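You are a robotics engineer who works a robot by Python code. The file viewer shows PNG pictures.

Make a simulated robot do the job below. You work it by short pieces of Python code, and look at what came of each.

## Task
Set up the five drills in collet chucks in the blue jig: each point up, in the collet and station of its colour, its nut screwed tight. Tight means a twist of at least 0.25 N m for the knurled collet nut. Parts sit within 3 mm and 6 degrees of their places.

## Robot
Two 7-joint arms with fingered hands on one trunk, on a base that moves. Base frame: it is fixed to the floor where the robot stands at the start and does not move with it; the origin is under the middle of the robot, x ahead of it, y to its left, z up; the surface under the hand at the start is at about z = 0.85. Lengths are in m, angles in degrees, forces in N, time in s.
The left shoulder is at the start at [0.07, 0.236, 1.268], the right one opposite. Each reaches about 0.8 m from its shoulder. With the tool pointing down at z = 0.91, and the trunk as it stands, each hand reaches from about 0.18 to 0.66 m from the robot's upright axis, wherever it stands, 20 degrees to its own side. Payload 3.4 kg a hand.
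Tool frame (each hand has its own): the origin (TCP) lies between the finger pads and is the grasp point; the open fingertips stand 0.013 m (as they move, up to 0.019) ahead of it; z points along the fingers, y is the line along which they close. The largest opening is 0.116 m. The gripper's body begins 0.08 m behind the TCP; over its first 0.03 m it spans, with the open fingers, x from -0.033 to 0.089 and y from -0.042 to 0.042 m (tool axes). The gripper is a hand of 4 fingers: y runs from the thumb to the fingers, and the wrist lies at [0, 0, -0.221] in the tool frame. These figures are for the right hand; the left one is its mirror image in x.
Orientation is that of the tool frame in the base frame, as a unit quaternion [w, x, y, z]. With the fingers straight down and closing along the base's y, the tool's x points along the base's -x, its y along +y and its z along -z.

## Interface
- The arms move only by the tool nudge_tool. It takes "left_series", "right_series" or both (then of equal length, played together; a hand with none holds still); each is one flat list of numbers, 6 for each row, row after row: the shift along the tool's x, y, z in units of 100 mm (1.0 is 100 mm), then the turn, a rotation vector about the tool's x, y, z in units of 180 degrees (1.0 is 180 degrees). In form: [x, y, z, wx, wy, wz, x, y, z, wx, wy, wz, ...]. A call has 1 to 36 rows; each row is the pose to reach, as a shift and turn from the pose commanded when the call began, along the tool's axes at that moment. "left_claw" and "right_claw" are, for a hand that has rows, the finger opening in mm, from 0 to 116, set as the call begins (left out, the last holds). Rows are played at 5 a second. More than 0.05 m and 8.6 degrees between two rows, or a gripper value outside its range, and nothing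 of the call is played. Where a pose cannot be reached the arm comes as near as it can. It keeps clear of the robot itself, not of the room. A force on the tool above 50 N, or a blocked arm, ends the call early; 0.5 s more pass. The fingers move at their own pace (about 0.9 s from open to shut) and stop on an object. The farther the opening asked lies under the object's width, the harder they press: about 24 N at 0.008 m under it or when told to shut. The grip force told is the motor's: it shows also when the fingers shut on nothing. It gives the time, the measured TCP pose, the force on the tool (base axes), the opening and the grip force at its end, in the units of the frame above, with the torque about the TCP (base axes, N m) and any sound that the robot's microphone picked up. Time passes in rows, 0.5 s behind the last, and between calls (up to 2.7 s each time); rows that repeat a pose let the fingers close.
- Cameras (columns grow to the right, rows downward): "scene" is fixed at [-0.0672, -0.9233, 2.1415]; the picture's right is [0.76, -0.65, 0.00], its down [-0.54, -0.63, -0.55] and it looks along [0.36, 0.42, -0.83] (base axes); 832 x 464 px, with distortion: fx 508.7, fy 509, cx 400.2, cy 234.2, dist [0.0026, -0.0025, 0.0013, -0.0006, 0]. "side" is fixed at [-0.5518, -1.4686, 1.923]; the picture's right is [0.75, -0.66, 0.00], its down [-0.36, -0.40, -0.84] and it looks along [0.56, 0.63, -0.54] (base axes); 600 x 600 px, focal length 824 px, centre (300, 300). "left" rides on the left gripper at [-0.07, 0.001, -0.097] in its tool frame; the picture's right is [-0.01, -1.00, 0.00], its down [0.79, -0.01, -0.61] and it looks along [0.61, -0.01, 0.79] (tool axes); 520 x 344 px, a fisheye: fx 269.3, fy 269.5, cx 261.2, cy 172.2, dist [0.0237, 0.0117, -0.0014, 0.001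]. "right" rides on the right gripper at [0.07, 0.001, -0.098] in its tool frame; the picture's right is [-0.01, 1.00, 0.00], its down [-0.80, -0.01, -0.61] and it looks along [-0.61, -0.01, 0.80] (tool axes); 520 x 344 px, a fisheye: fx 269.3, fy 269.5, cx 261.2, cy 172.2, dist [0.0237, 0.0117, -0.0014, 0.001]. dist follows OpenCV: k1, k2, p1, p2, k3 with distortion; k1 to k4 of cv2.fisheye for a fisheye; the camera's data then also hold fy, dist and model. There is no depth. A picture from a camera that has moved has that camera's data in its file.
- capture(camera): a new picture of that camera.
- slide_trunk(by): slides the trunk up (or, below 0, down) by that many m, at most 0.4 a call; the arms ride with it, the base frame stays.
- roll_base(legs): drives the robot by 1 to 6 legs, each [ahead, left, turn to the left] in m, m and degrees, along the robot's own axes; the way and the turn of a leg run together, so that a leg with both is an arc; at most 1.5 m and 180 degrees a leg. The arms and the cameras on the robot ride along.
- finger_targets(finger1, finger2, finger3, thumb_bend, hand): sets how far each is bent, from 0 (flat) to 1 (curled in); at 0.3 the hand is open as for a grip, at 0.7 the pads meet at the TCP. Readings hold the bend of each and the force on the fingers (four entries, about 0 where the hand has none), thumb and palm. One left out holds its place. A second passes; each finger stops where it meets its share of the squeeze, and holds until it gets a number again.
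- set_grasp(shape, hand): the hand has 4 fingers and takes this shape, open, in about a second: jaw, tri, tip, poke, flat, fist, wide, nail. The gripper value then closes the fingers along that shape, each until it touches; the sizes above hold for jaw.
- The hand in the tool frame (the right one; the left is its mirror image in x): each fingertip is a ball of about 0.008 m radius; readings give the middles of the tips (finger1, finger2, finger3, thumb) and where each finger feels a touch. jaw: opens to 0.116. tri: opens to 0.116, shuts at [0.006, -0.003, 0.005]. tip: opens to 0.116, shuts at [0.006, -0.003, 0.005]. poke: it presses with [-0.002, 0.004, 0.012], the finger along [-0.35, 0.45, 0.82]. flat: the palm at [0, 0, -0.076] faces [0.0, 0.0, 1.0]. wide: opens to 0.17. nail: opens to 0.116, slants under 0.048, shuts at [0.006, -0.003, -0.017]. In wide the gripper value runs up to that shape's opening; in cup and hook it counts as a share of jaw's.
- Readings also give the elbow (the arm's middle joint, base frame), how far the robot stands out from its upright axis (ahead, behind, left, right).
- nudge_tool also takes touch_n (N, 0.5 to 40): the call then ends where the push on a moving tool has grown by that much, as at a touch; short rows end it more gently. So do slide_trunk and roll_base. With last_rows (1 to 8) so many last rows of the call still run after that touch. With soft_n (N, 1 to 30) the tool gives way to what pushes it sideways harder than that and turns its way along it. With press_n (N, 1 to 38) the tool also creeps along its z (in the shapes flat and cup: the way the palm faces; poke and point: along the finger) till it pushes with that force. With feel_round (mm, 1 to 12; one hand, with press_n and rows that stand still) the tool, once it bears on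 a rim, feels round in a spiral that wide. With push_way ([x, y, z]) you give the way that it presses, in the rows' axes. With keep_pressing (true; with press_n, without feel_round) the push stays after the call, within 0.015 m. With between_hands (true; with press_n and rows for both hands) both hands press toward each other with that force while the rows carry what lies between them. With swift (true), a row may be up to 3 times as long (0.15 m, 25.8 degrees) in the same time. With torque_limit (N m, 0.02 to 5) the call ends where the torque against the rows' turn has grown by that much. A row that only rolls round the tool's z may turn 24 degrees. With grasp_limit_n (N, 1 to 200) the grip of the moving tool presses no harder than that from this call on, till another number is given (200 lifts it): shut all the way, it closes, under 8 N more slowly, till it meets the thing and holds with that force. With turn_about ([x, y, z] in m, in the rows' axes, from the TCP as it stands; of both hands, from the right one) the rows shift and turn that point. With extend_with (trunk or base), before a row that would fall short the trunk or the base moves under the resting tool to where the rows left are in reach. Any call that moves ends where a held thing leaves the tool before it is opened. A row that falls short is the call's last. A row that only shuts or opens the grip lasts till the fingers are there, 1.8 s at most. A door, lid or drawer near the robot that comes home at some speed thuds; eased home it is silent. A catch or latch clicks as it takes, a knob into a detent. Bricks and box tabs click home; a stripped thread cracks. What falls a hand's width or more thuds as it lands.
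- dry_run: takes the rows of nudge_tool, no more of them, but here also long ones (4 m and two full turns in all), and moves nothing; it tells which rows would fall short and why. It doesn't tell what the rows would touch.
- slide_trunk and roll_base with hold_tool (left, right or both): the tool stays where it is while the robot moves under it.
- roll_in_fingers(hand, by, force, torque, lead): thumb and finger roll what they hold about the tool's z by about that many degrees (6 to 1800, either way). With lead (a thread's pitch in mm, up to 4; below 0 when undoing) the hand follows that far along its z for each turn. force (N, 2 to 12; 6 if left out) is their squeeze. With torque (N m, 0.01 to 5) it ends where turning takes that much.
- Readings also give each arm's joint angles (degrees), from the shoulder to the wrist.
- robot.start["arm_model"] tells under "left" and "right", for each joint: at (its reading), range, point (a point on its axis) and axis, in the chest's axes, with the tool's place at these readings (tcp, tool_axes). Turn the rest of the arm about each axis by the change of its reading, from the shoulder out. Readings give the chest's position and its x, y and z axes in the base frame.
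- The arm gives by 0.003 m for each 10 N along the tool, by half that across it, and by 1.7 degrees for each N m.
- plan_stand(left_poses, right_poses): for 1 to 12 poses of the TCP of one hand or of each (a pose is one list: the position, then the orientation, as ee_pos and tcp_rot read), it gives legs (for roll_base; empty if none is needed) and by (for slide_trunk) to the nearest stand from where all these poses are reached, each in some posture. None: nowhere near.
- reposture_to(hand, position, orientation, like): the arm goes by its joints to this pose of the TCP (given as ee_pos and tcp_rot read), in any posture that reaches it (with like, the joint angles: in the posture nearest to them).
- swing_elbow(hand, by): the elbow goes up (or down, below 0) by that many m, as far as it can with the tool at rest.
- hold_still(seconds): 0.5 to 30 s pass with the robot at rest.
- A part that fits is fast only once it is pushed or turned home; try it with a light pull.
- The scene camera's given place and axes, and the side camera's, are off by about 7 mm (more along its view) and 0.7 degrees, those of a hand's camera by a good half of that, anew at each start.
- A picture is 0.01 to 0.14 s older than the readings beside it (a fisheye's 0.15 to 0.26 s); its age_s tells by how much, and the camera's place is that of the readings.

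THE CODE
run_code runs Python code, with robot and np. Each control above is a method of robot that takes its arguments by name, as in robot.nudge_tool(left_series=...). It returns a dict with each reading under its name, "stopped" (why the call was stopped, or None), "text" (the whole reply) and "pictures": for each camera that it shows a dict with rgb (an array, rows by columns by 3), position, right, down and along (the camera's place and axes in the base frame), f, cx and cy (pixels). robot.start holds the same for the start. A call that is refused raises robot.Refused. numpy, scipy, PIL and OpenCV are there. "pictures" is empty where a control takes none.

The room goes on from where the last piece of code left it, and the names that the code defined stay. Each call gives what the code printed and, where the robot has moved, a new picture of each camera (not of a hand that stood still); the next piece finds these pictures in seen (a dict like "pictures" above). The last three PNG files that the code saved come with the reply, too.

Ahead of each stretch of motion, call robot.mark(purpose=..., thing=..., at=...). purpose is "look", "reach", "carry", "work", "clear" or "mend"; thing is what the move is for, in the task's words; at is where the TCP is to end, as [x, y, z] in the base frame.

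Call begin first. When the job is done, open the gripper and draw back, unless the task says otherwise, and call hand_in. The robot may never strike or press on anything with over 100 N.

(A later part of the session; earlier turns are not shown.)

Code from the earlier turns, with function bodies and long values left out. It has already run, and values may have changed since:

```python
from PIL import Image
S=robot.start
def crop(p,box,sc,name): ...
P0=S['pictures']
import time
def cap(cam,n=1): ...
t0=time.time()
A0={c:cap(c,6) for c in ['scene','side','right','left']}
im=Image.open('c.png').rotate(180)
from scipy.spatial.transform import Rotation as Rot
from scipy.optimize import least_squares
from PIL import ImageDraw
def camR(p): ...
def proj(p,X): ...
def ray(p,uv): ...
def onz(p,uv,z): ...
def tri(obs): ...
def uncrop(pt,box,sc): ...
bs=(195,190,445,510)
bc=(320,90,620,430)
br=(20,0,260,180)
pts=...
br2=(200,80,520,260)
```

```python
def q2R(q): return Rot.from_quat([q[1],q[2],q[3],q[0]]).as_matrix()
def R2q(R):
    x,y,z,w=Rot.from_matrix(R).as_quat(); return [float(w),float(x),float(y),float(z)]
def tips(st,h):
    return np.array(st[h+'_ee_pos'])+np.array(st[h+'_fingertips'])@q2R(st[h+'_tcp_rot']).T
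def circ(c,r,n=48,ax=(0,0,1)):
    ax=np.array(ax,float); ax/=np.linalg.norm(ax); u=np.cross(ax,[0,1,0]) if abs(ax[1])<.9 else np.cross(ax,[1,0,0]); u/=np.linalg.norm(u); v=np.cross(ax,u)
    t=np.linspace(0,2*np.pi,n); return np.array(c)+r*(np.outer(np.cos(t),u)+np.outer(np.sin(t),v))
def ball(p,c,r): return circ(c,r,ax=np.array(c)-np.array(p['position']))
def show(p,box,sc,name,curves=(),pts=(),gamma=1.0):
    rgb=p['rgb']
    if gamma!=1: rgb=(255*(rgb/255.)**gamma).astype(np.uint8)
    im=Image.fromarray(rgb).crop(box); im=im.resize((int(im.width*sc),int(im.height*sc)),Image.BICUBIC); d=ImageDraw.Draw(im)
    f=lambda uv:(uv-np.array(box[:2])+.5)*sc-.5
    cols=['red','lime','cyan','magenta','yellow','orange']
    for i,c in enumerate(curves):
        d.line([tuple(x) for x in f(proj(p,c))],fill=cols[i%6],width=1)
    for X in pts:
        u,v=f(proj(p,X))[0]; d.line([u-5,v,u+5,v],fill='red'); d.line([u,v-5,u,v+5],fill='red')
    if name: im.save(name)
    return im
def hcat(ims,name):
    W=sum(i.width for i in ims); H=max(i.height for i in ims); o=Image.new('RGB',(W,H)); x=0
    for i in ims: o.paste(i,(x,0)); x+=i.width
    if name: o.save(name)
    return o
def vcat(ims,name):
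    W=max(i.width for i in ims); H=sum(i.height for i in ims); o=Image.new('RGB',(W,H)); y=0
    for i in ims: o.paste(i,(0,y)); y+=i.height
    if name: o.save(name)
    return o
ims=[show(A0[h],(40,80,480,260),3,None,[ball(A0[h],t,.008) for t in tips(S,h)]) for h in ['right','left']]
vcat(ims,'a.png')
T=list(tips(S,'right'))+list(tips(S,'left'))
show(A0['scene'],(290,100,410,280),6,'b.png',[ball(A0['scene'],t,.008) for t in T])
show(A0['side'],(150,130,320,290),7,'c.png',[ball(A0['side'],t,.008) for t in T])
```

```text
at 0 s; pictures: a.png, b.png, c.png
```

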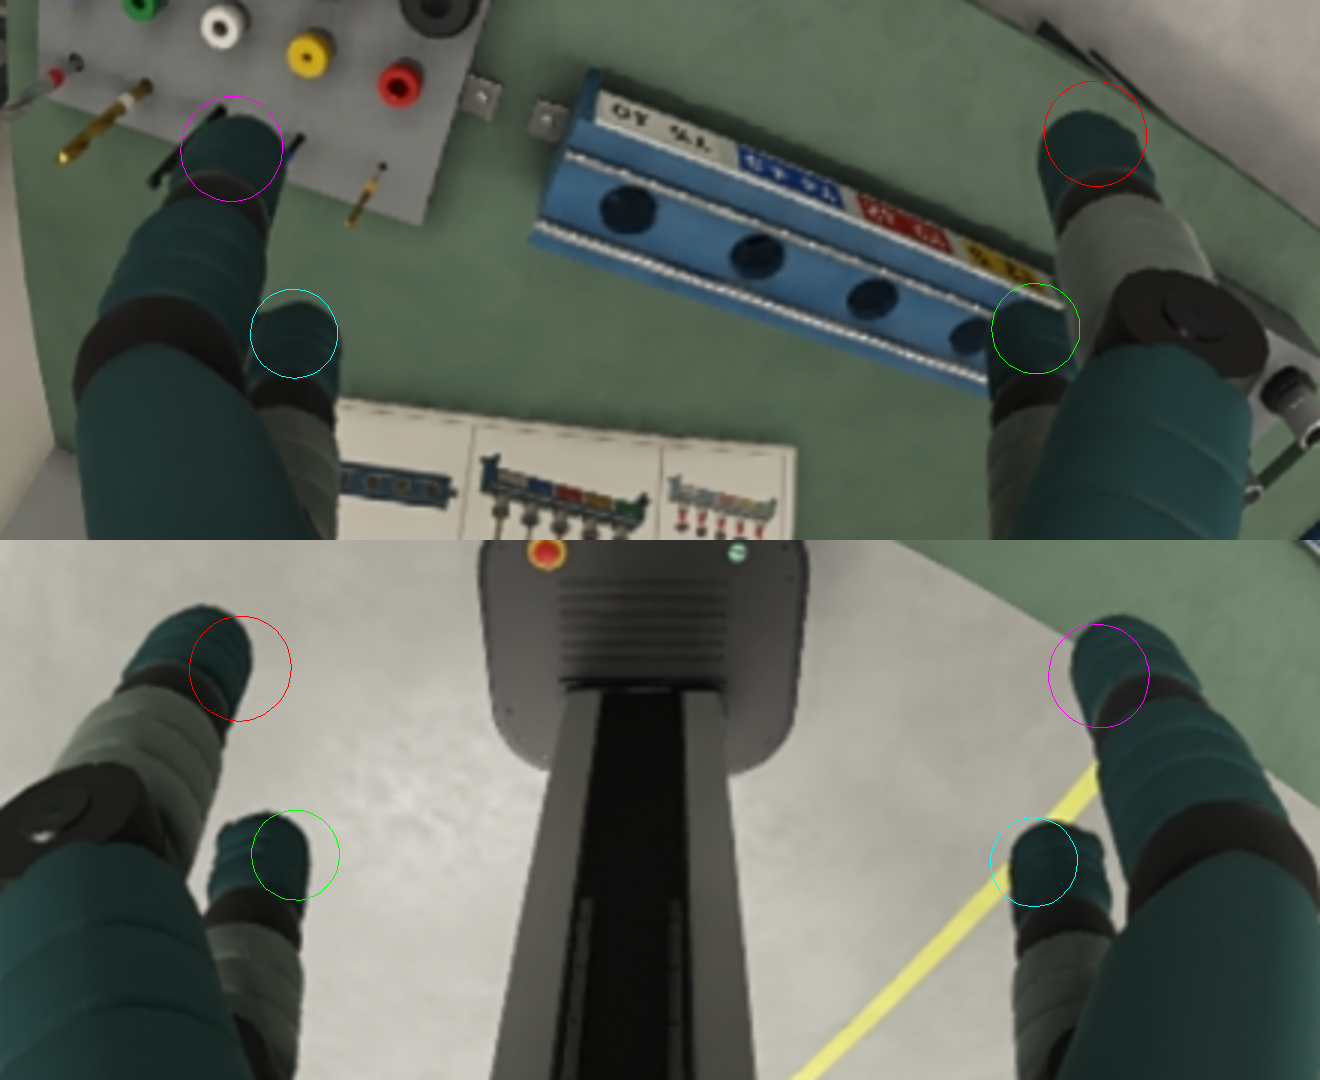

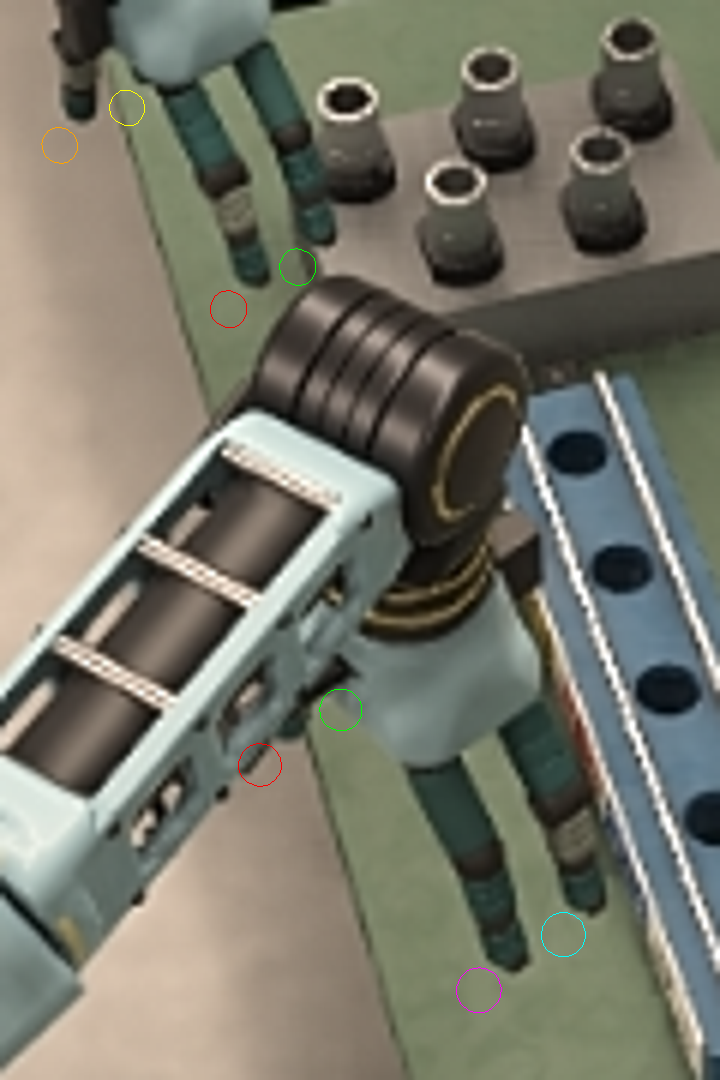

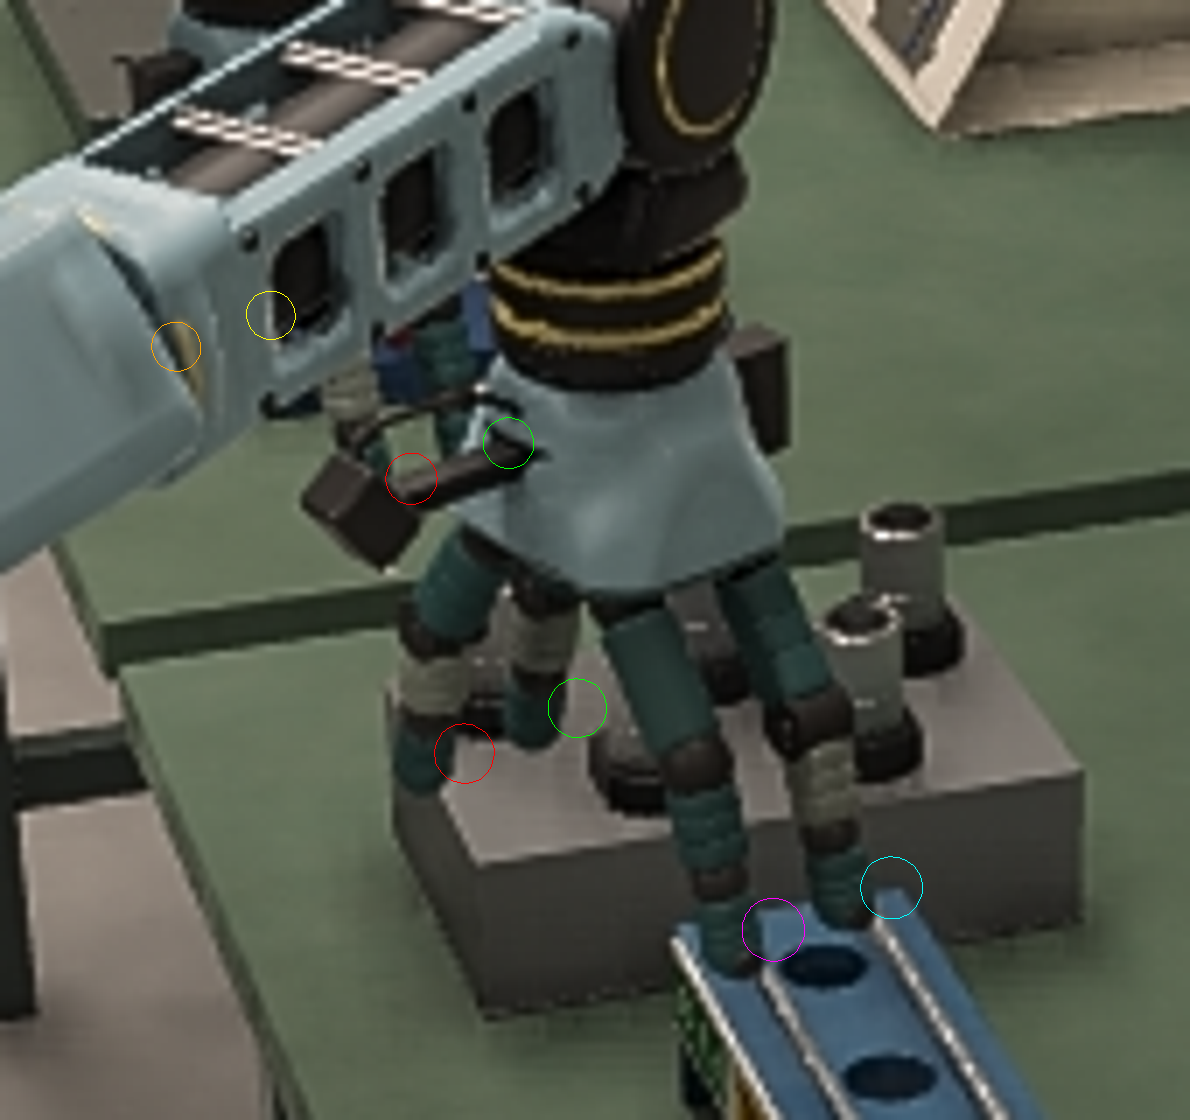

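```python
CORR={c:np.zeros(6) for c in ['scene','side','left','right']}
for c in A0: A0[c]['cam']=c
def cor(p,x=None):
    x=CORR[p['cam']] if x is None else x
    R=camR(p); q=dict(p); q['position']=np.array(p['position'])+x[:3]@R
    R2=Rot.from_rotvec(x[3:]).as_matrix().T@R
    q['right'],q['down'],q['along']=R2; return q
OBS=[] # (view, name, uv, sigma)
KNOWN={}
def ob(p,name,uv,s=0.4): OBS.append((p,name,np.array(uv,float),s))
for k,(a,b,c) in pts.items():
    ob(A0['side'],k,uncrop(a,bs,4)); ob(A0['scene'],k,uncrop(b,bc,4)); ob(A0['right'],k,uncrop(c,br,5))
for k,a,b in [('h5',(458,593),(393,675)),('h4',(411,515),(357,585)),('h3',(368,442),(325,499)),('h2',(329,375),(294,418)),('h1',(290,311),(265,341))]:
    ob(A0['side'],k,uncrop(a,bs,4)); ob(A0['scene'],k,uncrop(b,bc,4))
for k,c in [('h5',(198,280)),('h4',(369,342)),('h3',(523,398))]: ob(A0['right'],k,uncrop(c,br2,4))
bl=(400,0,520,180)
for k,c in [('h1',(353,93)),('h2',(550,296))]: pass
bs2=(150,130,320,290); bc2=(290,100,410,280); bh=(40,80,480,260)
tr=tips(S,'right'); tl=tips(S,'left')
for i in range(4): KNOWN['tr%d'%i]=tr[i]; KNOWN['tl%d'%i]=tl[i]
for k,c in [('tr0',(424,765)),('tr1',(534,720)),('tr2',(838,893)),('tr3',(729,944))]: ob(A0['side'],k,uncrop(c,bs2,7),1.0)
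for k,c in [('tr2',(584,893)),('tr3',(507,950)),('tl0',(252,270)),('tl1',(318,228)),('tl3',(79,105))]: ob(A0['scene'],k,uncrop(c,bc2,6),1.0)
# bodies
bb=(325,90,425,170)
for k,c in [('b1',(275,318)),('b2',(559,257)),('b3',(843,195)),('b4',(492,483)),('b5',(781,420))]: ob(A0['scene'],k,uncrop(c,bb,12))
for k,c in [('b3',(902,519)),('b5',(861,619))]: ob(A0['side'],k,uncrop(c,bs2,7))
ob(A0['right'],'b1',uncrop((1113,579),br2,4),.6)
ob(A0['scene'],'blk1',uncrop((1085,605),bb,12),.6); ob(A0['side'],'blk1',uncrop((1084,769),bs2,7),.6)
ob(A0['scene'],'blk1b',uncrop((1080,765),bb,12),.8); ob(A0['side'],'blk1b',uncrop((1084,920),bs2,7),.6)
# tray corners, drills
bt=(270,350,440,510)
for k,a,b,c in [('tA',(88,337),(310,887),(948,318)),('tC',(1127,866),(737,1211),None),('tD',(431,1040),(452,1300),(187,96)),('tB',(712,210),(570,811),(802,775)),
  ('dby',(627,293),(538,863),(738,678)),('dbb',(702,413),(567,936),(600,629)),('dbg',(780,540),(598,1014),(468,584)),('dbw',(862,675),(630,1092),(343,544)),('dbr',(949,812),(665,1177),(226,504)),
  ('dty',(639,116),(547,820),(682,775)),('dtb',(716,199),(580,888),None),('dtg',(799,283),(616,958),(354,709)),('dtw',(886,388),(651,1040),(204,666)),('dtr',(981,503),(689,1120),(63,628))]:
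    s=.5 if k[1]!='t' else .8
    ob(A0['side'],k,uncrop(a,bt,7),s); ob(A0['scene'],k,uncrop(b,bc,4),s)
    if c: ob(A0['right'],k,uncrop(c,br,5),s)
PT={}
GROUPS=[['nut%d'%i for i in range(1,6)],['cr','cy','cw','cg','cb'],['h%d'%i for i in range(1,6)],['b%d'%i for i in range(1,6)],['tA','tB','tC','tD','dby','dbb','dbg','dbw','dbr']]
def BA(verbose=True):
    names=sorted({o[1] for o in OBS if o[1] not in KNOWN}); cams=list(CORR)
    for n in names:
        if n not in PT:
            oo=[(cor(o[0]),o[2]) for o in OBS if o[1]==n]
            PT[n]=tri(oo)[0] if len(oo)>1 else onz(oo[0][0],oo[0][1],0.95)[0]
    x0=np.r_[np.concatenate([CORR[c] for c in cams]),np.concatenate([PT[n] for n in names])]
    views={}
    for o in OBS: views.setdefault(id(o[0]),[]).append(o)
    def res(x,split=False):
        C={c:x[6*i:6*i+6] for i,c in enumerate(cams)}; P=dict(KNOWN); P.update({n:x[24+3*i:27+3*i] for i,n in enumerate(names)})
        r=[];out=[]
        for oo in views.values():
            p=cor(oo[0][0],C[oo[0][0]['cam']]); e=proj(p,[P[o[1]] for o in oo])-np.array([o[2] for o in oo])
            r.append((e/np.array([o[3] for o in oo])[:,None]).ravel())
            if split: out+= [(o[0]['cam'],o[1],ee.round(1)) for o,ee in zip(oo,e) if np.hypot(*ee)>2*o[3]]
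        for c in cams:
            k=1 if c in('scene','side') else .55
            r.append(C[c]/(k*np.array([.005,.005,.008,.008,.008,.008])))
        for g in GROUPS:
            z=np.array([P[n][2] for n in g if n in P]); r.append((z-z.mean())/.0002)
        if split: return out
        return np.concatenate(r)
    s=least_squares(res,x0,x_scale=.001,loss='soft_l1')
    for i,c in enumerate(cams): CORR[c]=s.x[6*i:6*i+6]
    for i,n in enumerate(names): PT[n]=s.x[24+3*i:27+3*i]
    cov=np.linalg.inv(s.jac.T@s.jac); sd=np.sqrt(np.diag(cov))
    if verbose:
        print('cost',s.cost,len(s.fun)); print(res(s.x,True))
        for i,c in enumerate(cams): print(c,(CORR[c][:3]*1000).round(1),np.degrees(CORR[c][3:]).round(2))
        for i,n in enumerate(names): print(n,PT[n],(sd[24+3*i:27+3*i]*1000).round(1))
BA()
```

```text
cost 184.99542153154658 261
[('side', 'tD', array([ 0.8, -0.6])), ('side', 'tB', array([-1.6, -0.1])), ('scene', 'tl0', array([-17.3, -31.6])), ('scene', 'tl1', array([-39.4, -18.4])), ('scene', 'tl3', array([39.9, 22.1])), ('right', 'tB', array([-1.1,  0.3]))]
scene [ -2.1   5.6 -11.4] [-0.43 -0.29  0.23]
side [ 3.8  2.7 -3.7] [0.2  0.29 0.2 ]
left [-0. -0.  0.] [-0. -0. -0.]
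right [ 3.6 -1.3 -2.4] [ 0.22  0.31 -0.07]
b1 [0.5889 0.117  0.9679] [5.7 8.1 5.1]
b2 [0.6616 0.0843 0.9679] [6.2 7.9 5.1]
b3 [0.7355 0.0514 0.9679] [6.7 7.7 5.1]
b4 [0.5946 0.0297 0.9679] [5.5 7.2 5.1]
b5 [ 0.6681 -0.0033  0.9679] [6.1 7.1 5.1]
blk1 [ 0.7198 -0.069   0.9133] [7.6 8.1 6.9]
blk1b [ 0.7195 -0.0696  0.8493] [8.5 9.1 8. ]
cb [ 0.2713 -0.7491  0.8839] [2.8 2.8 4. ]
cg [ 0.2938 -0.6974  0.8839] [2.8 2.7 4. ]
cr [ 0.3612 -0.5422  0.8839] [2.9 2.8 4. ]
cw [ 0.3164 -0.6457  0.8839] [2.8 2.7 4. ]
cy [ 0.3386 -0.5941  0.8839] [2.8 2.7 4. ]
dbb [ 0.3986 -0.6197  0.8654] [3.2 2.8 4.1]
dbg [ 0.3759 -0.6717  0.8654] [3.1 2.7 4.1]
dbr [ 0.3313 -0.7751  0.8654] [3.1 2.9 4.1]
dbw [ 0.3538 -0.7232  0.8654] [3.2 2.8 4.1]
dby [ 0.4215 -0.5678  0.8654] [3.3 2.9 4.1]
dtb [ 0.3998 -0.6193  0.9415] [4.1 3.6 5.4]
dtg [ 0.3772 -0.6714  0.9551] [3.2 2.8 4. ]
dtr [ 0.3319 -0.7745  0.9695] [3.1 2.9 3.9]
dtw [ 0.3539 -0.723   0.9622] [3.1 2.8 4. ]
dty [ 0.4214 -0.5686  0.9317] [3.3 2.8 4.2]
h1 [ 0.5491 -0.1231  0.9186] [4.2 4.9 3.9]
h2 [ 0.5177 -0.196   0.9186] [3.9 4.4 3.9]
h3 [ 0.486  -0.2682  0.9186] [3.6 3.9 3.9]
h4 [ 0.4544 -0.3408  0.9186] [3.4 3.5 3.9]
h5 [ 0.4232 -0.4131  0.9186] [3.2 3.1 3.9]
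nut1 [ 0.3131 -0.5131  0.886 ] [2.7 2.8 3.9]
nut2 [ 0.2863 -0.5708  0.886 ] [2.6 2.7 3.9]
nut3 [ 0.2636 -0.6226  0.886 ] [2.6 2.7 3.9]
nut4 [ 0.2414 -0.6745  0.886 ] [2.6 2.7 3.9]
nut5 [ 0.2135 -0.7387  0.886 ] [2.7 2.8 3.9]
tA [ 0.2916 -0.4764  0.8654] [2.6 3.1 4.1]
tB [ 0.4665 -0.5533  0.8654] [3.5 3.1 4.1]
tC [ 0.3501 -0.819   0.8654] [3.4 3.  4.1]
tD [ 0.1767 -0.7429  0.8654] [2.8 2.9 4.1]
at 0 s; pictures: none, as the robot has not moved
```

```python
ren={'tl0':'tl2','tl1':'tl3','tl3':'tl1'}
OBS[:]=[(o[0],ren.get(o[1],o[1]),o[2],o[3]) for o in OBS]
for k,c in [('h3',(353,93)),('h4',(550,296))]: print(k,onz(A0['left'],uncrop(c,bl,6),0.9186))
BA(False)
for k in ['h1','h5','b1','b3','cr','cb','nut1','blk1b']: print(k,PT[k])
u=PT['h1']-PT['h5']; u/=np.linalg.norm(u); n=np.array([u[1],-u[0],0]); print(u,np.degrees(np.arctan2(n[1],n[0])))
al=lambda X:np.c_[np.atleast_2d(X)@n,np.atleast_2d(X)@u,np.atleast_2d(X)[:,2]]
sd=cor(A0['side']); sc=cor(A0['scene'])
print('edge',al(onz(sd,[(300,543),(167,225)],.85)), al(onz(sc,[(409,447),(666,361)],.85)))
for k in sorted(PT): print(k,al(PT[k])[0])
crop(A0['scene'],(170,240,470,464),4,'a.png')
crop(A0['side'],(0,200,600,600),2,'b.png')
crop(A0['left'],(160,0,400,200),4,'c.png')
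```

```text
h3 [[ 0.489  -0.2828  0.9186]]
h4 [[ 0.4567 -0.3577  0.9186]]
h1 [ 0.5447 -0.1289  0.9214]
h5 [ 0.4205 -0.4157  0.9214]
b1 [0.5826 0.1068 0.9715]
b3 [0.7278 0.0423 0.9715]
cr [ 0.3594 -0.5438  0.8867]
cb [ 0.2704 -0.7491  0.8867]
nut1 [ 0.3116 -0.5148  0.8888]
blk1b [ 0.7123 -0.0774  0.8539]
[0.3973 0.9177 0.0001] -23.406996824820727
edge [[ 0.3777 -0.6745  0.85  ]
 [ 0.3827  0.5366  0.85  ]] [[ 0.3833 -0.6604  0.85  ]
 [ 1.0852 -0.6605  0.85  ]]
b1 [0.4922 0.3295 0.9715]
b2 [0.5711 0.3286 0.9715]
b3 [0.6511 0.328  0.9715]
b4 [0.5317 0.2531 0.9715]
b5 [0.6115 0.2521 0.9715]
blk1 [0.6845 0.2128 0.9173]
blk1b [0.6844 0.212  0.8539]
cb [ 0.5457 -0.58    0.8867]
cg [ 0.5457 -0.524   0.8867]
cr [ 0.5458 -0.3562  0.8867]
cw [ 0.5459 -0.468   0.8867]
cy [ 0.5457 -0.4123  0.8867]
dbb [ 0.6105 -0.412   0.8683]
dbg [ 0.6104 -0.4683  0.8683]
dbr [ 0.6107 -0.5801  0.8683]
dbw [ 0.6106 -0.524   0.8683]
dby [ 0.6109 -0.3557  0.8683]
dtb [ 0.6115 -0.4109  0.9439]
dtg [ 0.6114 -0.4673  0.9575]
dtr [ 0.6109 -0.5791  0.9718]
dtw [ 0.6106 -0.5235  0.9645]
dty [ 0.611  -0.3565  0.9342]
h1 [0.551  0.0981 0.9214]
h2 [0.5513 0.0197 0.9214]
h3 [ 0.5509 -0.0582  0.9215]
h4 [ 0.5508 -0.1365  0.9215]
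h5 [ 0.551  -0.2144  0.9214]
nut1 [ 0.4904 -0.3486  0.8888]
nut2 [ 0.4889 -0.4118  0.8888]
nut3 [ 0.4886 -0.4679  0.8888]
nut4 [ 0.4889 -0.5238  0.8888]
nut5 [ 0.4889 -0.5934  0.8888]
tA [ 0.4564 -0.3238  0.8683]
tB [ 0.6461 -0.3248  0.8683]
tC [ 0.6453 -0.6126  0.8683]
tD [ 0.4571 -0.6118  0.8683]
at 0 s; pictures: a.png, b.png, c.png
```

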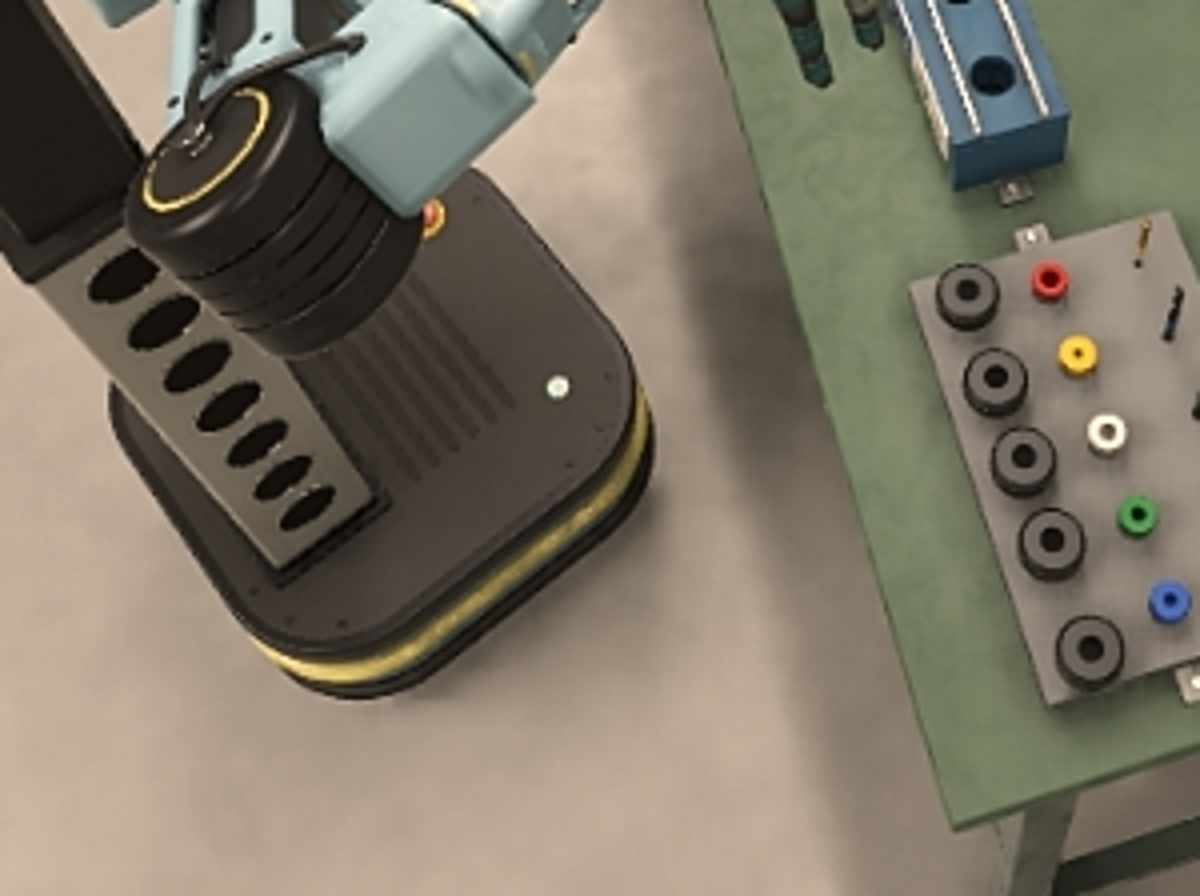

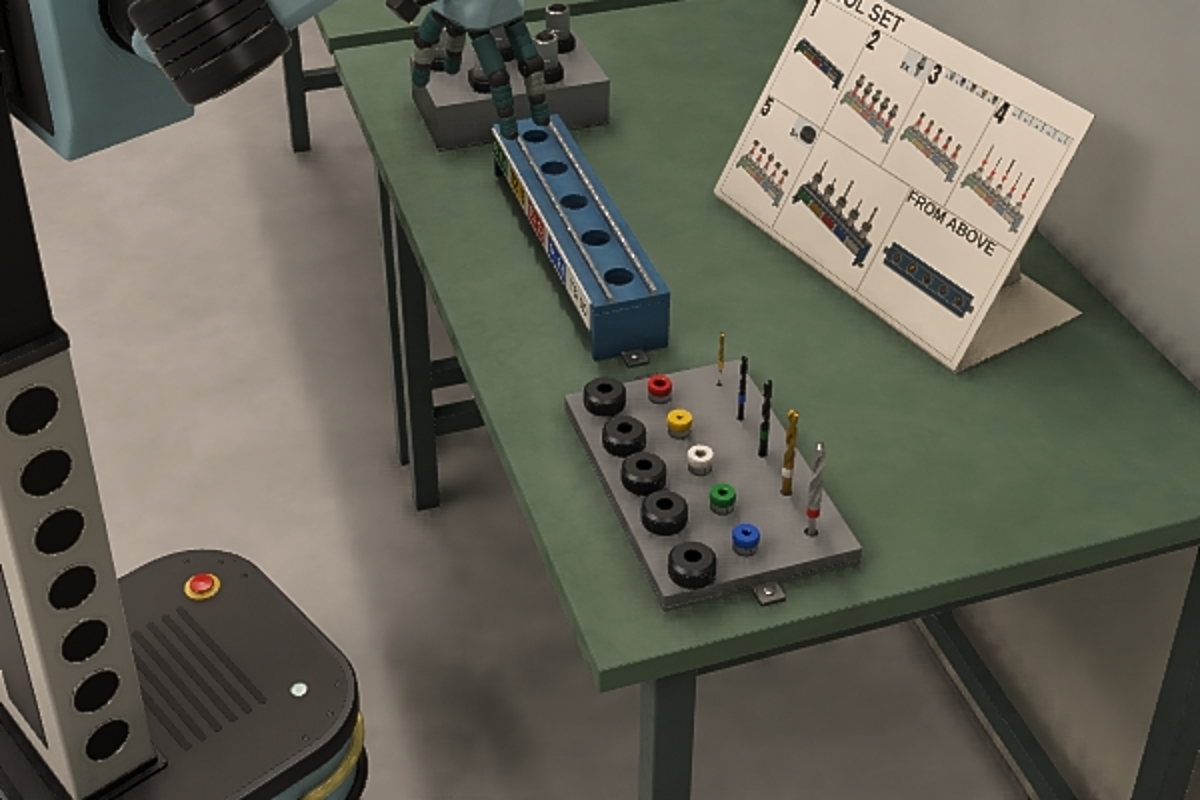

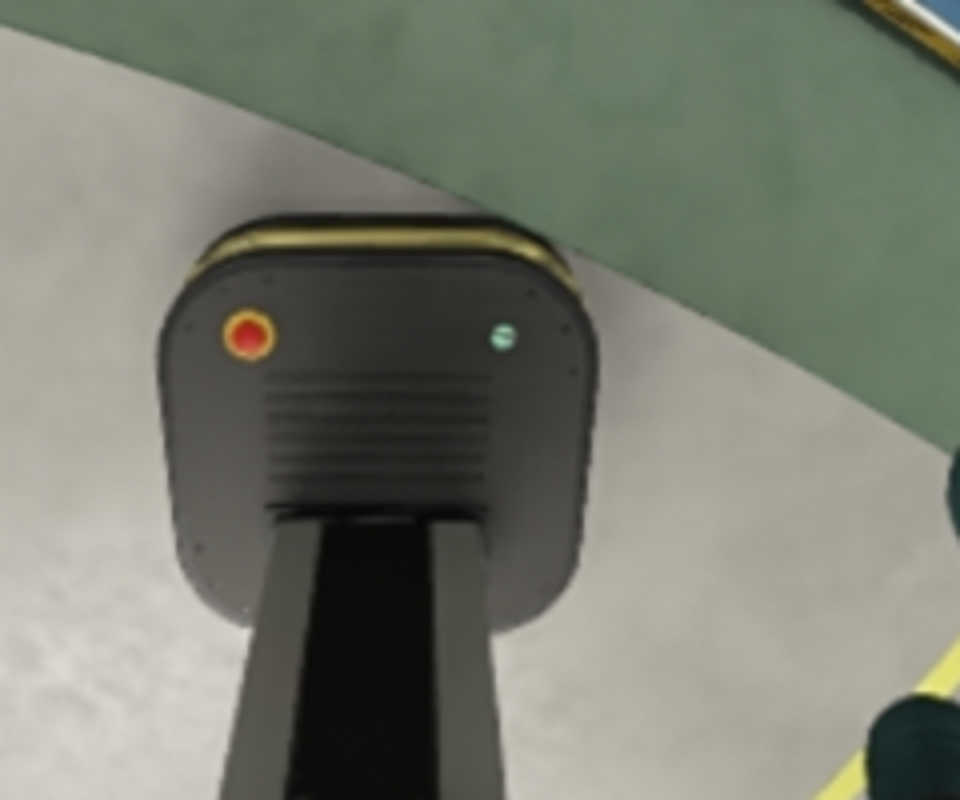

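```python
AM=S['arm_model']
def fk(h,q):
    m=AM[h]; R=np.eye(3); t=np.zeros(3); P=[]
    for i in range(7):
        ax=np.array(m['axis'][i]); ax=ax/np.linalg.norm(ax); pt=np.array(m['point'][i])
        P.append(R@pt+t)
        Ri=Rot.from_rotvec(ax*np.radians(q[i]-m['at'][i])).as_matrix()
        t=t+R@(pt-Ri@pt); R=R@Ri
    return R@np.array(m['tcp'])+t, R@np.array(m['tool_axes']).T, P
def Rz(d): return Rot.from_euler('z',d,degrees=True).as_matrix()
RD=np.diag([-1.,1,-1])
TH=-23.4
def Ryaw(y): return Rz(TH+y)@RD     # yaw relative to the bench
def W(a,l,z): return a*n+l*u+np.array([0,0,z])
n=np.array([np.cos(np.radians(TH)),np.sin(np.radians(TH)),0]); u=np.array([-n[1],n[0],0])
def ik(h,p,R,chest,Rc,q0):
    pc=Rc.T@(p-chest); Rr=Rc.T@R; rg=np.array(AM[h]['range'])
    def f(q):
        a,b,P=fk(h,q); return np.r_[(a-pc)*1000,Rot.from_matrix(b@Rr.T).as_rotvec()*300,(q-q0)*0.005]
    s=least_squares(f,np.clip(q0,rg[:,0]+1,rg[:,1]-1),bounds=(rg[:,0],rg[:,1])); return s.x,np.linalg.norm(s.fun[:6])
for a0,l0,hd,cz in [(0.16,-0.06,0,1.27),(0.18,-0.08,0,1.33)]:
    ch=W(a0,l0,cz); Rc=Rz(TH+hd); print('stand',a0,l0,hd,cz)
    for h,tg in [('left',[(.492,.33,.96),(.651,.328,.96),(.651,.328,1.05),(.551,.098,.96),(.551,-.214,.96),(.551,-.214,1.05)]),('right',[(.546,-.58,.88),(.61,-.58,.94),(.489,-.35,.88),(.551,.098,.98),(.551,.098,1.12),(.551,-.214,.98),(.551,-.214,1.12)])]:
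        for yaw in ([0,-90,180] if h=='left' else [0,90]):
            q=np.array(S[h+'_joint angles'])
            if h=='left': q[6]=-7+(yaw if yaw!=180 else 160)
            for t in tg:
                q,e=ik(h,W(*t),Ryaw(yaw),ch,Rc,q); print(h,yaw,t,q.round(0),round(e,1))
```

```text
stand 0.16 -0.06 0 1.27
left 0 (0.492, 0.33, 0.96) [  79.   96.  -98.  125. -100.   75.  -60.] 0.0
left 0 (0.651, 0.328, 0.96) [ 81.  65. -94.  87. -93.  78. -68.] 0.0
left 0 (0.651, 0.328, 1.05) [ 90.  67. -90.  90. -90.  90. -67.] 0.0
left 0 (0.551, 0.098, 0.96) [  79.   50.  -94.  119. -103.   82.  -20.] 0.0
left 0 (0.551, -0.214, 0.96) [  77.  -15.  -93.   66. -102.   86.   -9.] 0.0
left 0 (0.551, -0.214, 1.05) [ 85. -14. -85.  69. -96.  94.  -7.] 0.0
left -90 (0.492, 0.33, 0.96) [  79.   96.  -98.  125. -100.   75. -150.] 0.0
left -90 (0.651, 0.328, 0.96) [  81.   65.  -94.   87.  -93.   78. -158.] 0.0
left -90 (0.651, 0.328, 1.05) [  90.   67.  -90.   90.  -90.   90. -157.] 0.0
left -90 (0.551, 0.098, 0.96) [  79.   50.  -94.  119. -103.   82. -110.] 0.0
left -90 (0.551, -0.214, 0.96) [  77.  -15.  -93.   66. -102.   86.  -99.] 0.0
left -90 (0.551, -0.214, 1.05) [ 85. -14. -85.  69. -96.  94. -97.] 0.0
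left 180 (0.492, 0.33, 0.96) [  80.   96.  -98.  125. -100.   75.  120.] 0.0
left 180 (0.651, 0.328, 0.96) [ 81.  65. -94.  87. -93.  78. 112.] 0.0
left 180 (0.651, 0.328, 1.05) [ 90.  67. -90.  90. -90.  90. 113.] 0.0
left 180 (0.551, 0.098, 0.96) [  79.   50.  -94.  119. -103.   82.  160.] 0.0
left 180 (0.551, -0.214, 0.96) [  77.  -15.  -93.   66. -102.   86.  171.] 0.0
left 180 (0.551, -0.214, 1.05) [  80.  -15.  -79.   69. -104.   99.  172.] 0.0
right 0 (0.546, -0.58, 0.88) [ 31.  83. -56.  87. -95.  65.  92.] 0.0
right 0 (0.61, -0.58, 0.94) [  45.   73.  -53.   76. -100.   81.   90.] 0.0
right 0 (0.489, -0.35, 0.88) [  30.   76.  -61.  126. -118.   74.  140.] 0.0
right 0 (0.551, 0.098, 0.98) [  62.  -17.  -73.   67. -125.  101.  166.] 0.0
right 0 (0.551, 0.098, 1.12) [  76.  -21.  -61.   67. -118.  115.  168.] 0.0
right 0 (0.551, -0.214, 0.98) [  47.   44.  -56.  120. -116.  105.  153.] 0.0
right 0 (0.551, -0.214, 1.12) [ 70.  44. -55. 120. -92. 115. 161.] 0.0
right 90 (0.546, -0.58, 0.88) [ 31.  83. -56.  87. -95.  65.   2.] 0.0
right 90 (0.61, -0.58, 0.94) [  45.   73.  -53.   76. -100.   81.   -0.] 0.0
right 90 (0.489, -0.35, 0.88) [  30.   76.  -62.  126. -118.   74.   50.] 0.0
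right 90 (0.551, 0.098, 0.98) [  62.  -17.  -73.   67. -125.  101.   76.] 0.0
right 90 (0.551, 0.098, 1.12) [  76.  -21.  -61.   67. -117.  115.   79.] 0.0
right 90 (0.551, -0.214, 0.98) [  47.   44.  -56.  120. -116.  105.   63.] 0.0
right 90 (0.551, -0.214, 1.12) [ 70.  44. -55. 120. -92. 115.  71.] 0.0
stand 0.18 -0.08 0 1.33
left 0 (0.492, 0.33, 0.96) [  73.   96. -103.  121. -105.   63.  -62.] 0.0
left 0 (0.651, 0.328, 0.96) [ 76.  67. -98.  86. -94.  69. -70.] 0.0
left 0 (0.651, 0.328, 1.05) [ 85.  72. -94.  92. -92.  82. -69.] 0.0
left 0 (0.551, 0.098, 0.96) [  71.   54.  -98.  119. -112.   76.  -21.] 0.0
left 0 (0.551, -0.214, 0.96) [  68.  -10.  -95.   71. -110.   83.   -6.] 0.0
left 0 (0.551, -0.214, 1.05) [  76.   -9.  -87.   79. -104.   92.   -3.] 0.0
left -90 (0.492, 0.33, 0.96) [  73.   96. -103.  121. -105.   63. -152.] 0.0
left -90 (0.651, 0.328, 0.96) [  76.   67.  -98.   86.  -94.   69. -160.] 0.0
left -90 (0.651, 0.328, 1.05) [  85.   72.  -94.   92.  -92.   82. -159.] 0.0
left -90 (0.551, 0.098, 0.96) [  71.   54.  -98.  119. -112.   76. -111.] 0.0
left -90 (0.551, -0.214, 0.96) [  68.  -10.  -95.   71. -110.   83.  -96.] 0.0
left -90 (0.551, -0.214, 1.05) [  76.   -9.  -87.   79. -104.   92.  -93.] 0.0
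left 180 (0.492, 0.33, 0.96) [  73.   96. -104.  121. -105.   63.  118.] 0.0
left 180 (0.651, 0.328, 0.96) [ 76.  67. -98.  86. -94.  69. 110.] 0.0
left 180 (0.651, 0.328, 1.05) [ 85.  72. -94.  92. -92.  81. 111.] 0.0
left 180 (0.551, 0.098, 0.96) [  72.   54.  -98.  119. -111.   76.  159.] 0.0
left 180 (0.551, -0.214, 0.96) [  63.  -10.  -89.   71. -117.   87.  172.] 0.0
left 180 (0.551, -0.214, 1.05) [  63.  -11.  -74.   79. -121.  103.  172.] 0.0
right 0 (0.546, -0.58, 0.88) [ 26.  80. -60.  86. -98.  57.  96.] 0.0
right 0 (0.61, -0.58, 0.94) [  38.   74.  -56.   80. -100.   72.   94.] 0.0
right 0 (0.489, -0.35, 0.88) [  22.   69.  -64.  121. -129.   70.  144.] 0.0
right 0 (0.551, 0.098, 0.98) [  52.  -22.  -73.   60. -136.   96.  164.] 0.0
right 0 (0.551, 0.098, 1.12) [  68.  -23.  -66.   67. -123.  110.  170.] 0.0
right 0 (0.551, -0.214, 0.98) [  43.   43.  -65.  119. -123.   97.  156.] 0.0
right 0 (0.551, -0.214, 1.12) [  57.   40.  -54.  125. -104.  114.  163.] 0.0
right 90 (0.546, -0.58, 0.88) [ 27.  80. -61.  86. -98.  56.   6.] 0.0
right 90 (0.61, -0.58, 0.94) [  39.   74.  -57.   80. -100.   71.    4.] 0.0
right 90 (0.489, -0.35, 0.88) [  23.   69.  -65.  121. -129.   69.   54.] 0.0
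right 90 (0.551, 0.098, 0.98) [  53.  -22.  -73.   60. -135.   96.   74.] 0.0
right 90 (0.551, 0.098, 1.12) [  68.  -23.  -66.   67. -123.  110.   80.] 0.0
right 90 (0.551, -0.214, 0.98) [  43.   43.  -65.  119. -123.   97.   66.] 0.0
right 90 (0.551, -0.214, 1.12) [  57.   40.  -54.  125. -104.  114.   73.] 0.0
at 0 s; pictures: none, as the robot has not moved
```

```python
LOG=[]; ST=S
def brief(r,h=None):
    s='t=%.1f stop=%s'%(r['t'],r['stopped'])
    for k in ([h] if h else ['left','right']):
        R=q2R(r[k+'_tcp_rot']); D=R@RD.T; rv=Rot.from_matrix(Rz(-TH)@D).as_euler('zyx',degrees=True)
        s+='\n %s alz=%s yaw=%.1f tilt=%.1f,%.1f F=%s T=%s w=%.4f g=%.1f q=%s'%(k,al(np.array(r[k+'_ee_pos']))[0],rv[0],rv[1],rv[2],r[k+'_force'],r[k+'_ft_torque'],r[k+'_gripper_width'],r[k+'_grasp_force'],np.round(r[k+'_joint angles']).astype(int).tolist())
    known=set(S.keys())
    ex={k:v for k,v in r.items() if k not in known}
    if ex: s+='\n extra: '+str(ex)
    print(s)
def upd(r,h=None,q=False):
    global ST
    ST=r; LOG.append(r)
    if not q: brief(r,h)
    return r
def cap(cam,n=3):
    rs=[robot.capture(camera=cam) for i in range(n)]; ps=[r['pictures'][cam] for r in rs]
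    p=dict(ps[-1]); p['rgb']=np.clip(np.mean([q['rgb'].astype(float) for q in ps],0)+.5,0,255).astype(np.uint8); p['cam']=cam; p['st']={k:v for k,v in ST.items() if k!='pictures'}
    return p
tg=W(.15,-.06,0)-np.array([0,-.003,0]); th=np.radians(TH+.2)
V=np.array([[np.sin(th)/th,-(1-np.cos(th))/th],[(1-np.cos(th))/th,np.sin(th)/th]]); v=np.linalg.solve(V,tg[:2]); print(v)
robot.mark(purpose='reach',thing='chuck bodies',at=W(.56,-.09,1.144).round(3).tolist())
r=upd(robot.roll_base(legs=[[float(v[0]),float(v[1]),float(np.degrees(th))]]))
print(r['text'])
print(al(np.array(r['chest position'])))
```

```text
[ 0.1349 -0.0871]
t=2.4 stop=None
 left alz=[ 0.557  -0.0869  1.1439] yaw=-0.1 tilt=0.1,0.1 F=[0.3, -1.1, 0.1] T=[0.02, -0.01, -0.04] w=0.1162 g=0.1 q=[97, 11, -80, 93, -83, 101, -8]
 right alz=[ 0.4052 -0.4553  1.1939] yaw=-0.0 tilt=0.2,-0.0 F=[1.1, -0.2, 0.2] T=[-0.04, 0.02, 0.02] w=0.1159 g=0.1 q=[52, 128, -32, 132, -56, 93, 107]
t: 2.4
left_ee_pos: [0.4767, -0.301, 1.1439]
left_tcp_rot: [-0.001, 0.204, 0.979, 0.001]
left_force: [0.3, -1.1, 0.1]
left_ft_torque: [0.02, -0.01, -0.04]
left_gripper_width: 0.1162
left_grasp_force: 0.1
left_shape: jaw
left_bend: [0.3, 0.3, 0.3, 0.3]
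left_finger forces: [0.0, 0.0, 0.1, 0.0, 0.0, 0.0]
left_fingertips: [[-0.019, 0.0654, 0.0045], [0.0183, 0.0661, 0.005], [0.0192, -0.0659, 0.0053], [-0.0188, -0.0661, 0.0047]]
left_joint angles: [96.6, 11.4, -79.9, 92.7, -82.9, 101.0, -7.5]
left_elbow: [0.5299, -0.0038, 1.3061]
right_ee_pos: [0.191, -0.5788, 1.1939]
right_tcp_rot: [-0.002, 0.203, 0.979, 0.0]
right_force: [1.1, -0.2, 0.2]
right_ft_torque: [-0.04, 0.02, 0.02]
right_gripper_width: 0.1159
right_grasp_force: 0.1
right_shape: jaw
right_bend: [0.3, 0.3, 0.3, 0.3]
right_finger forces: [0.1, 0.0, 0.0, 0.1, 0.0, 0.1]
right_fingertips: [[0.019, 0.0657, 0.0056], [-0.0194, 0.0657, 0.0051], [-0.02, -0.0664, 0.0056], [0.0184, -0.0652, 0.0041]]
right_joint angles: [52.4, 127.8, -32.0, 132.3, -56.1, 93.2, 107.0]
right_elbow: [-0.107, -0.5196, 1.3814]
trunk travel left (down, up): [-0.775, 0.165]
robot x, y, heading: [0.1132, -0.1126, -23.6]
stands out: [0.505, 0.263, 0.321, 0.535]
chest position: [0.1137, -0.1138, 1.2671]
chest axes: [[0.9166, -0.3999, -0.0012], [0.3999, 0.9166, 0.0007], [0.0008, -0.0011, 1.0]]
[[ 0.1495 -0.0593  1.2671]]
at 2 s; pictures: scene, right, left, side
```

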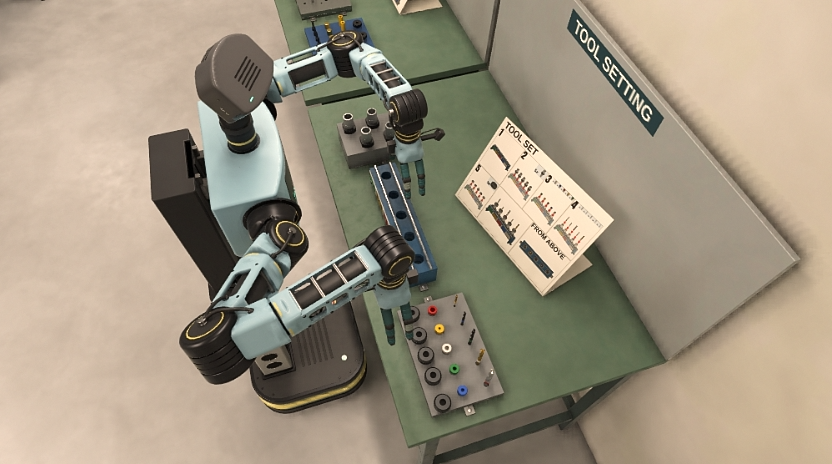

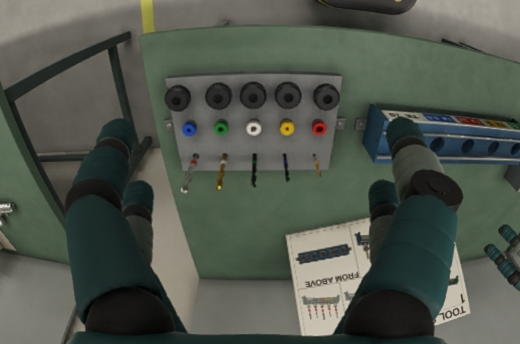

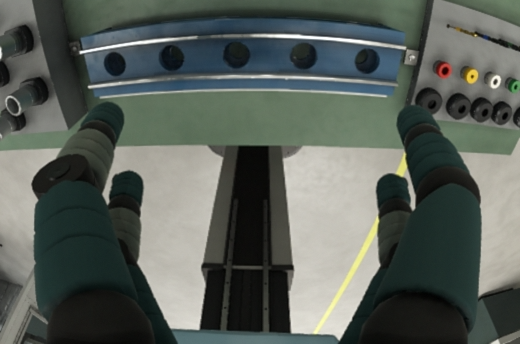

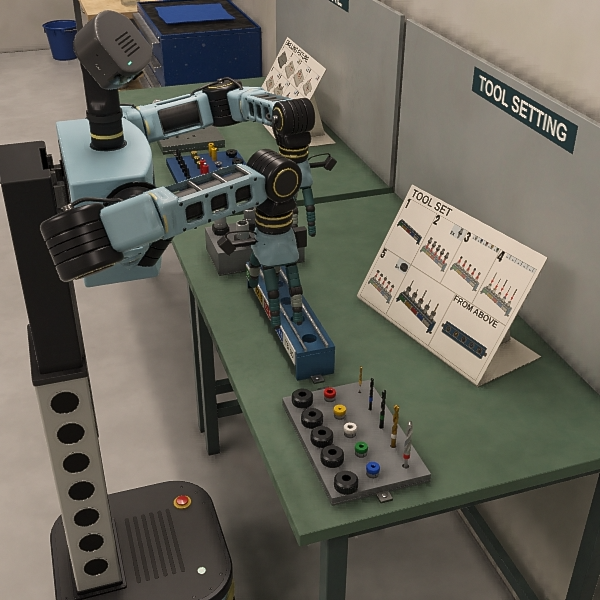

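```python
A1={c:cap(c,4) for c in ['left','right','scene','side']}
show(A1['left'],(60,10,300,120),6,'a.png',pts=[PT[k] for k in ['h1','h2','h3']],gamma=.7)
show(A1['left'],(280,0,520,140),6,'b.png',pts=[PT[k] for k in ['h4','h5','cr','cy','cw','cg','nut1','nut2','nut3']],gamma=.7)
show(cor(A1['right']),(155,60,355,210),7,'c.png',pts=[PT[k] for k in PT if k[0] in 'cnd'],gamma=.7)
```

```text
at 2 s; pictures: a.png, b.png, c.png
```

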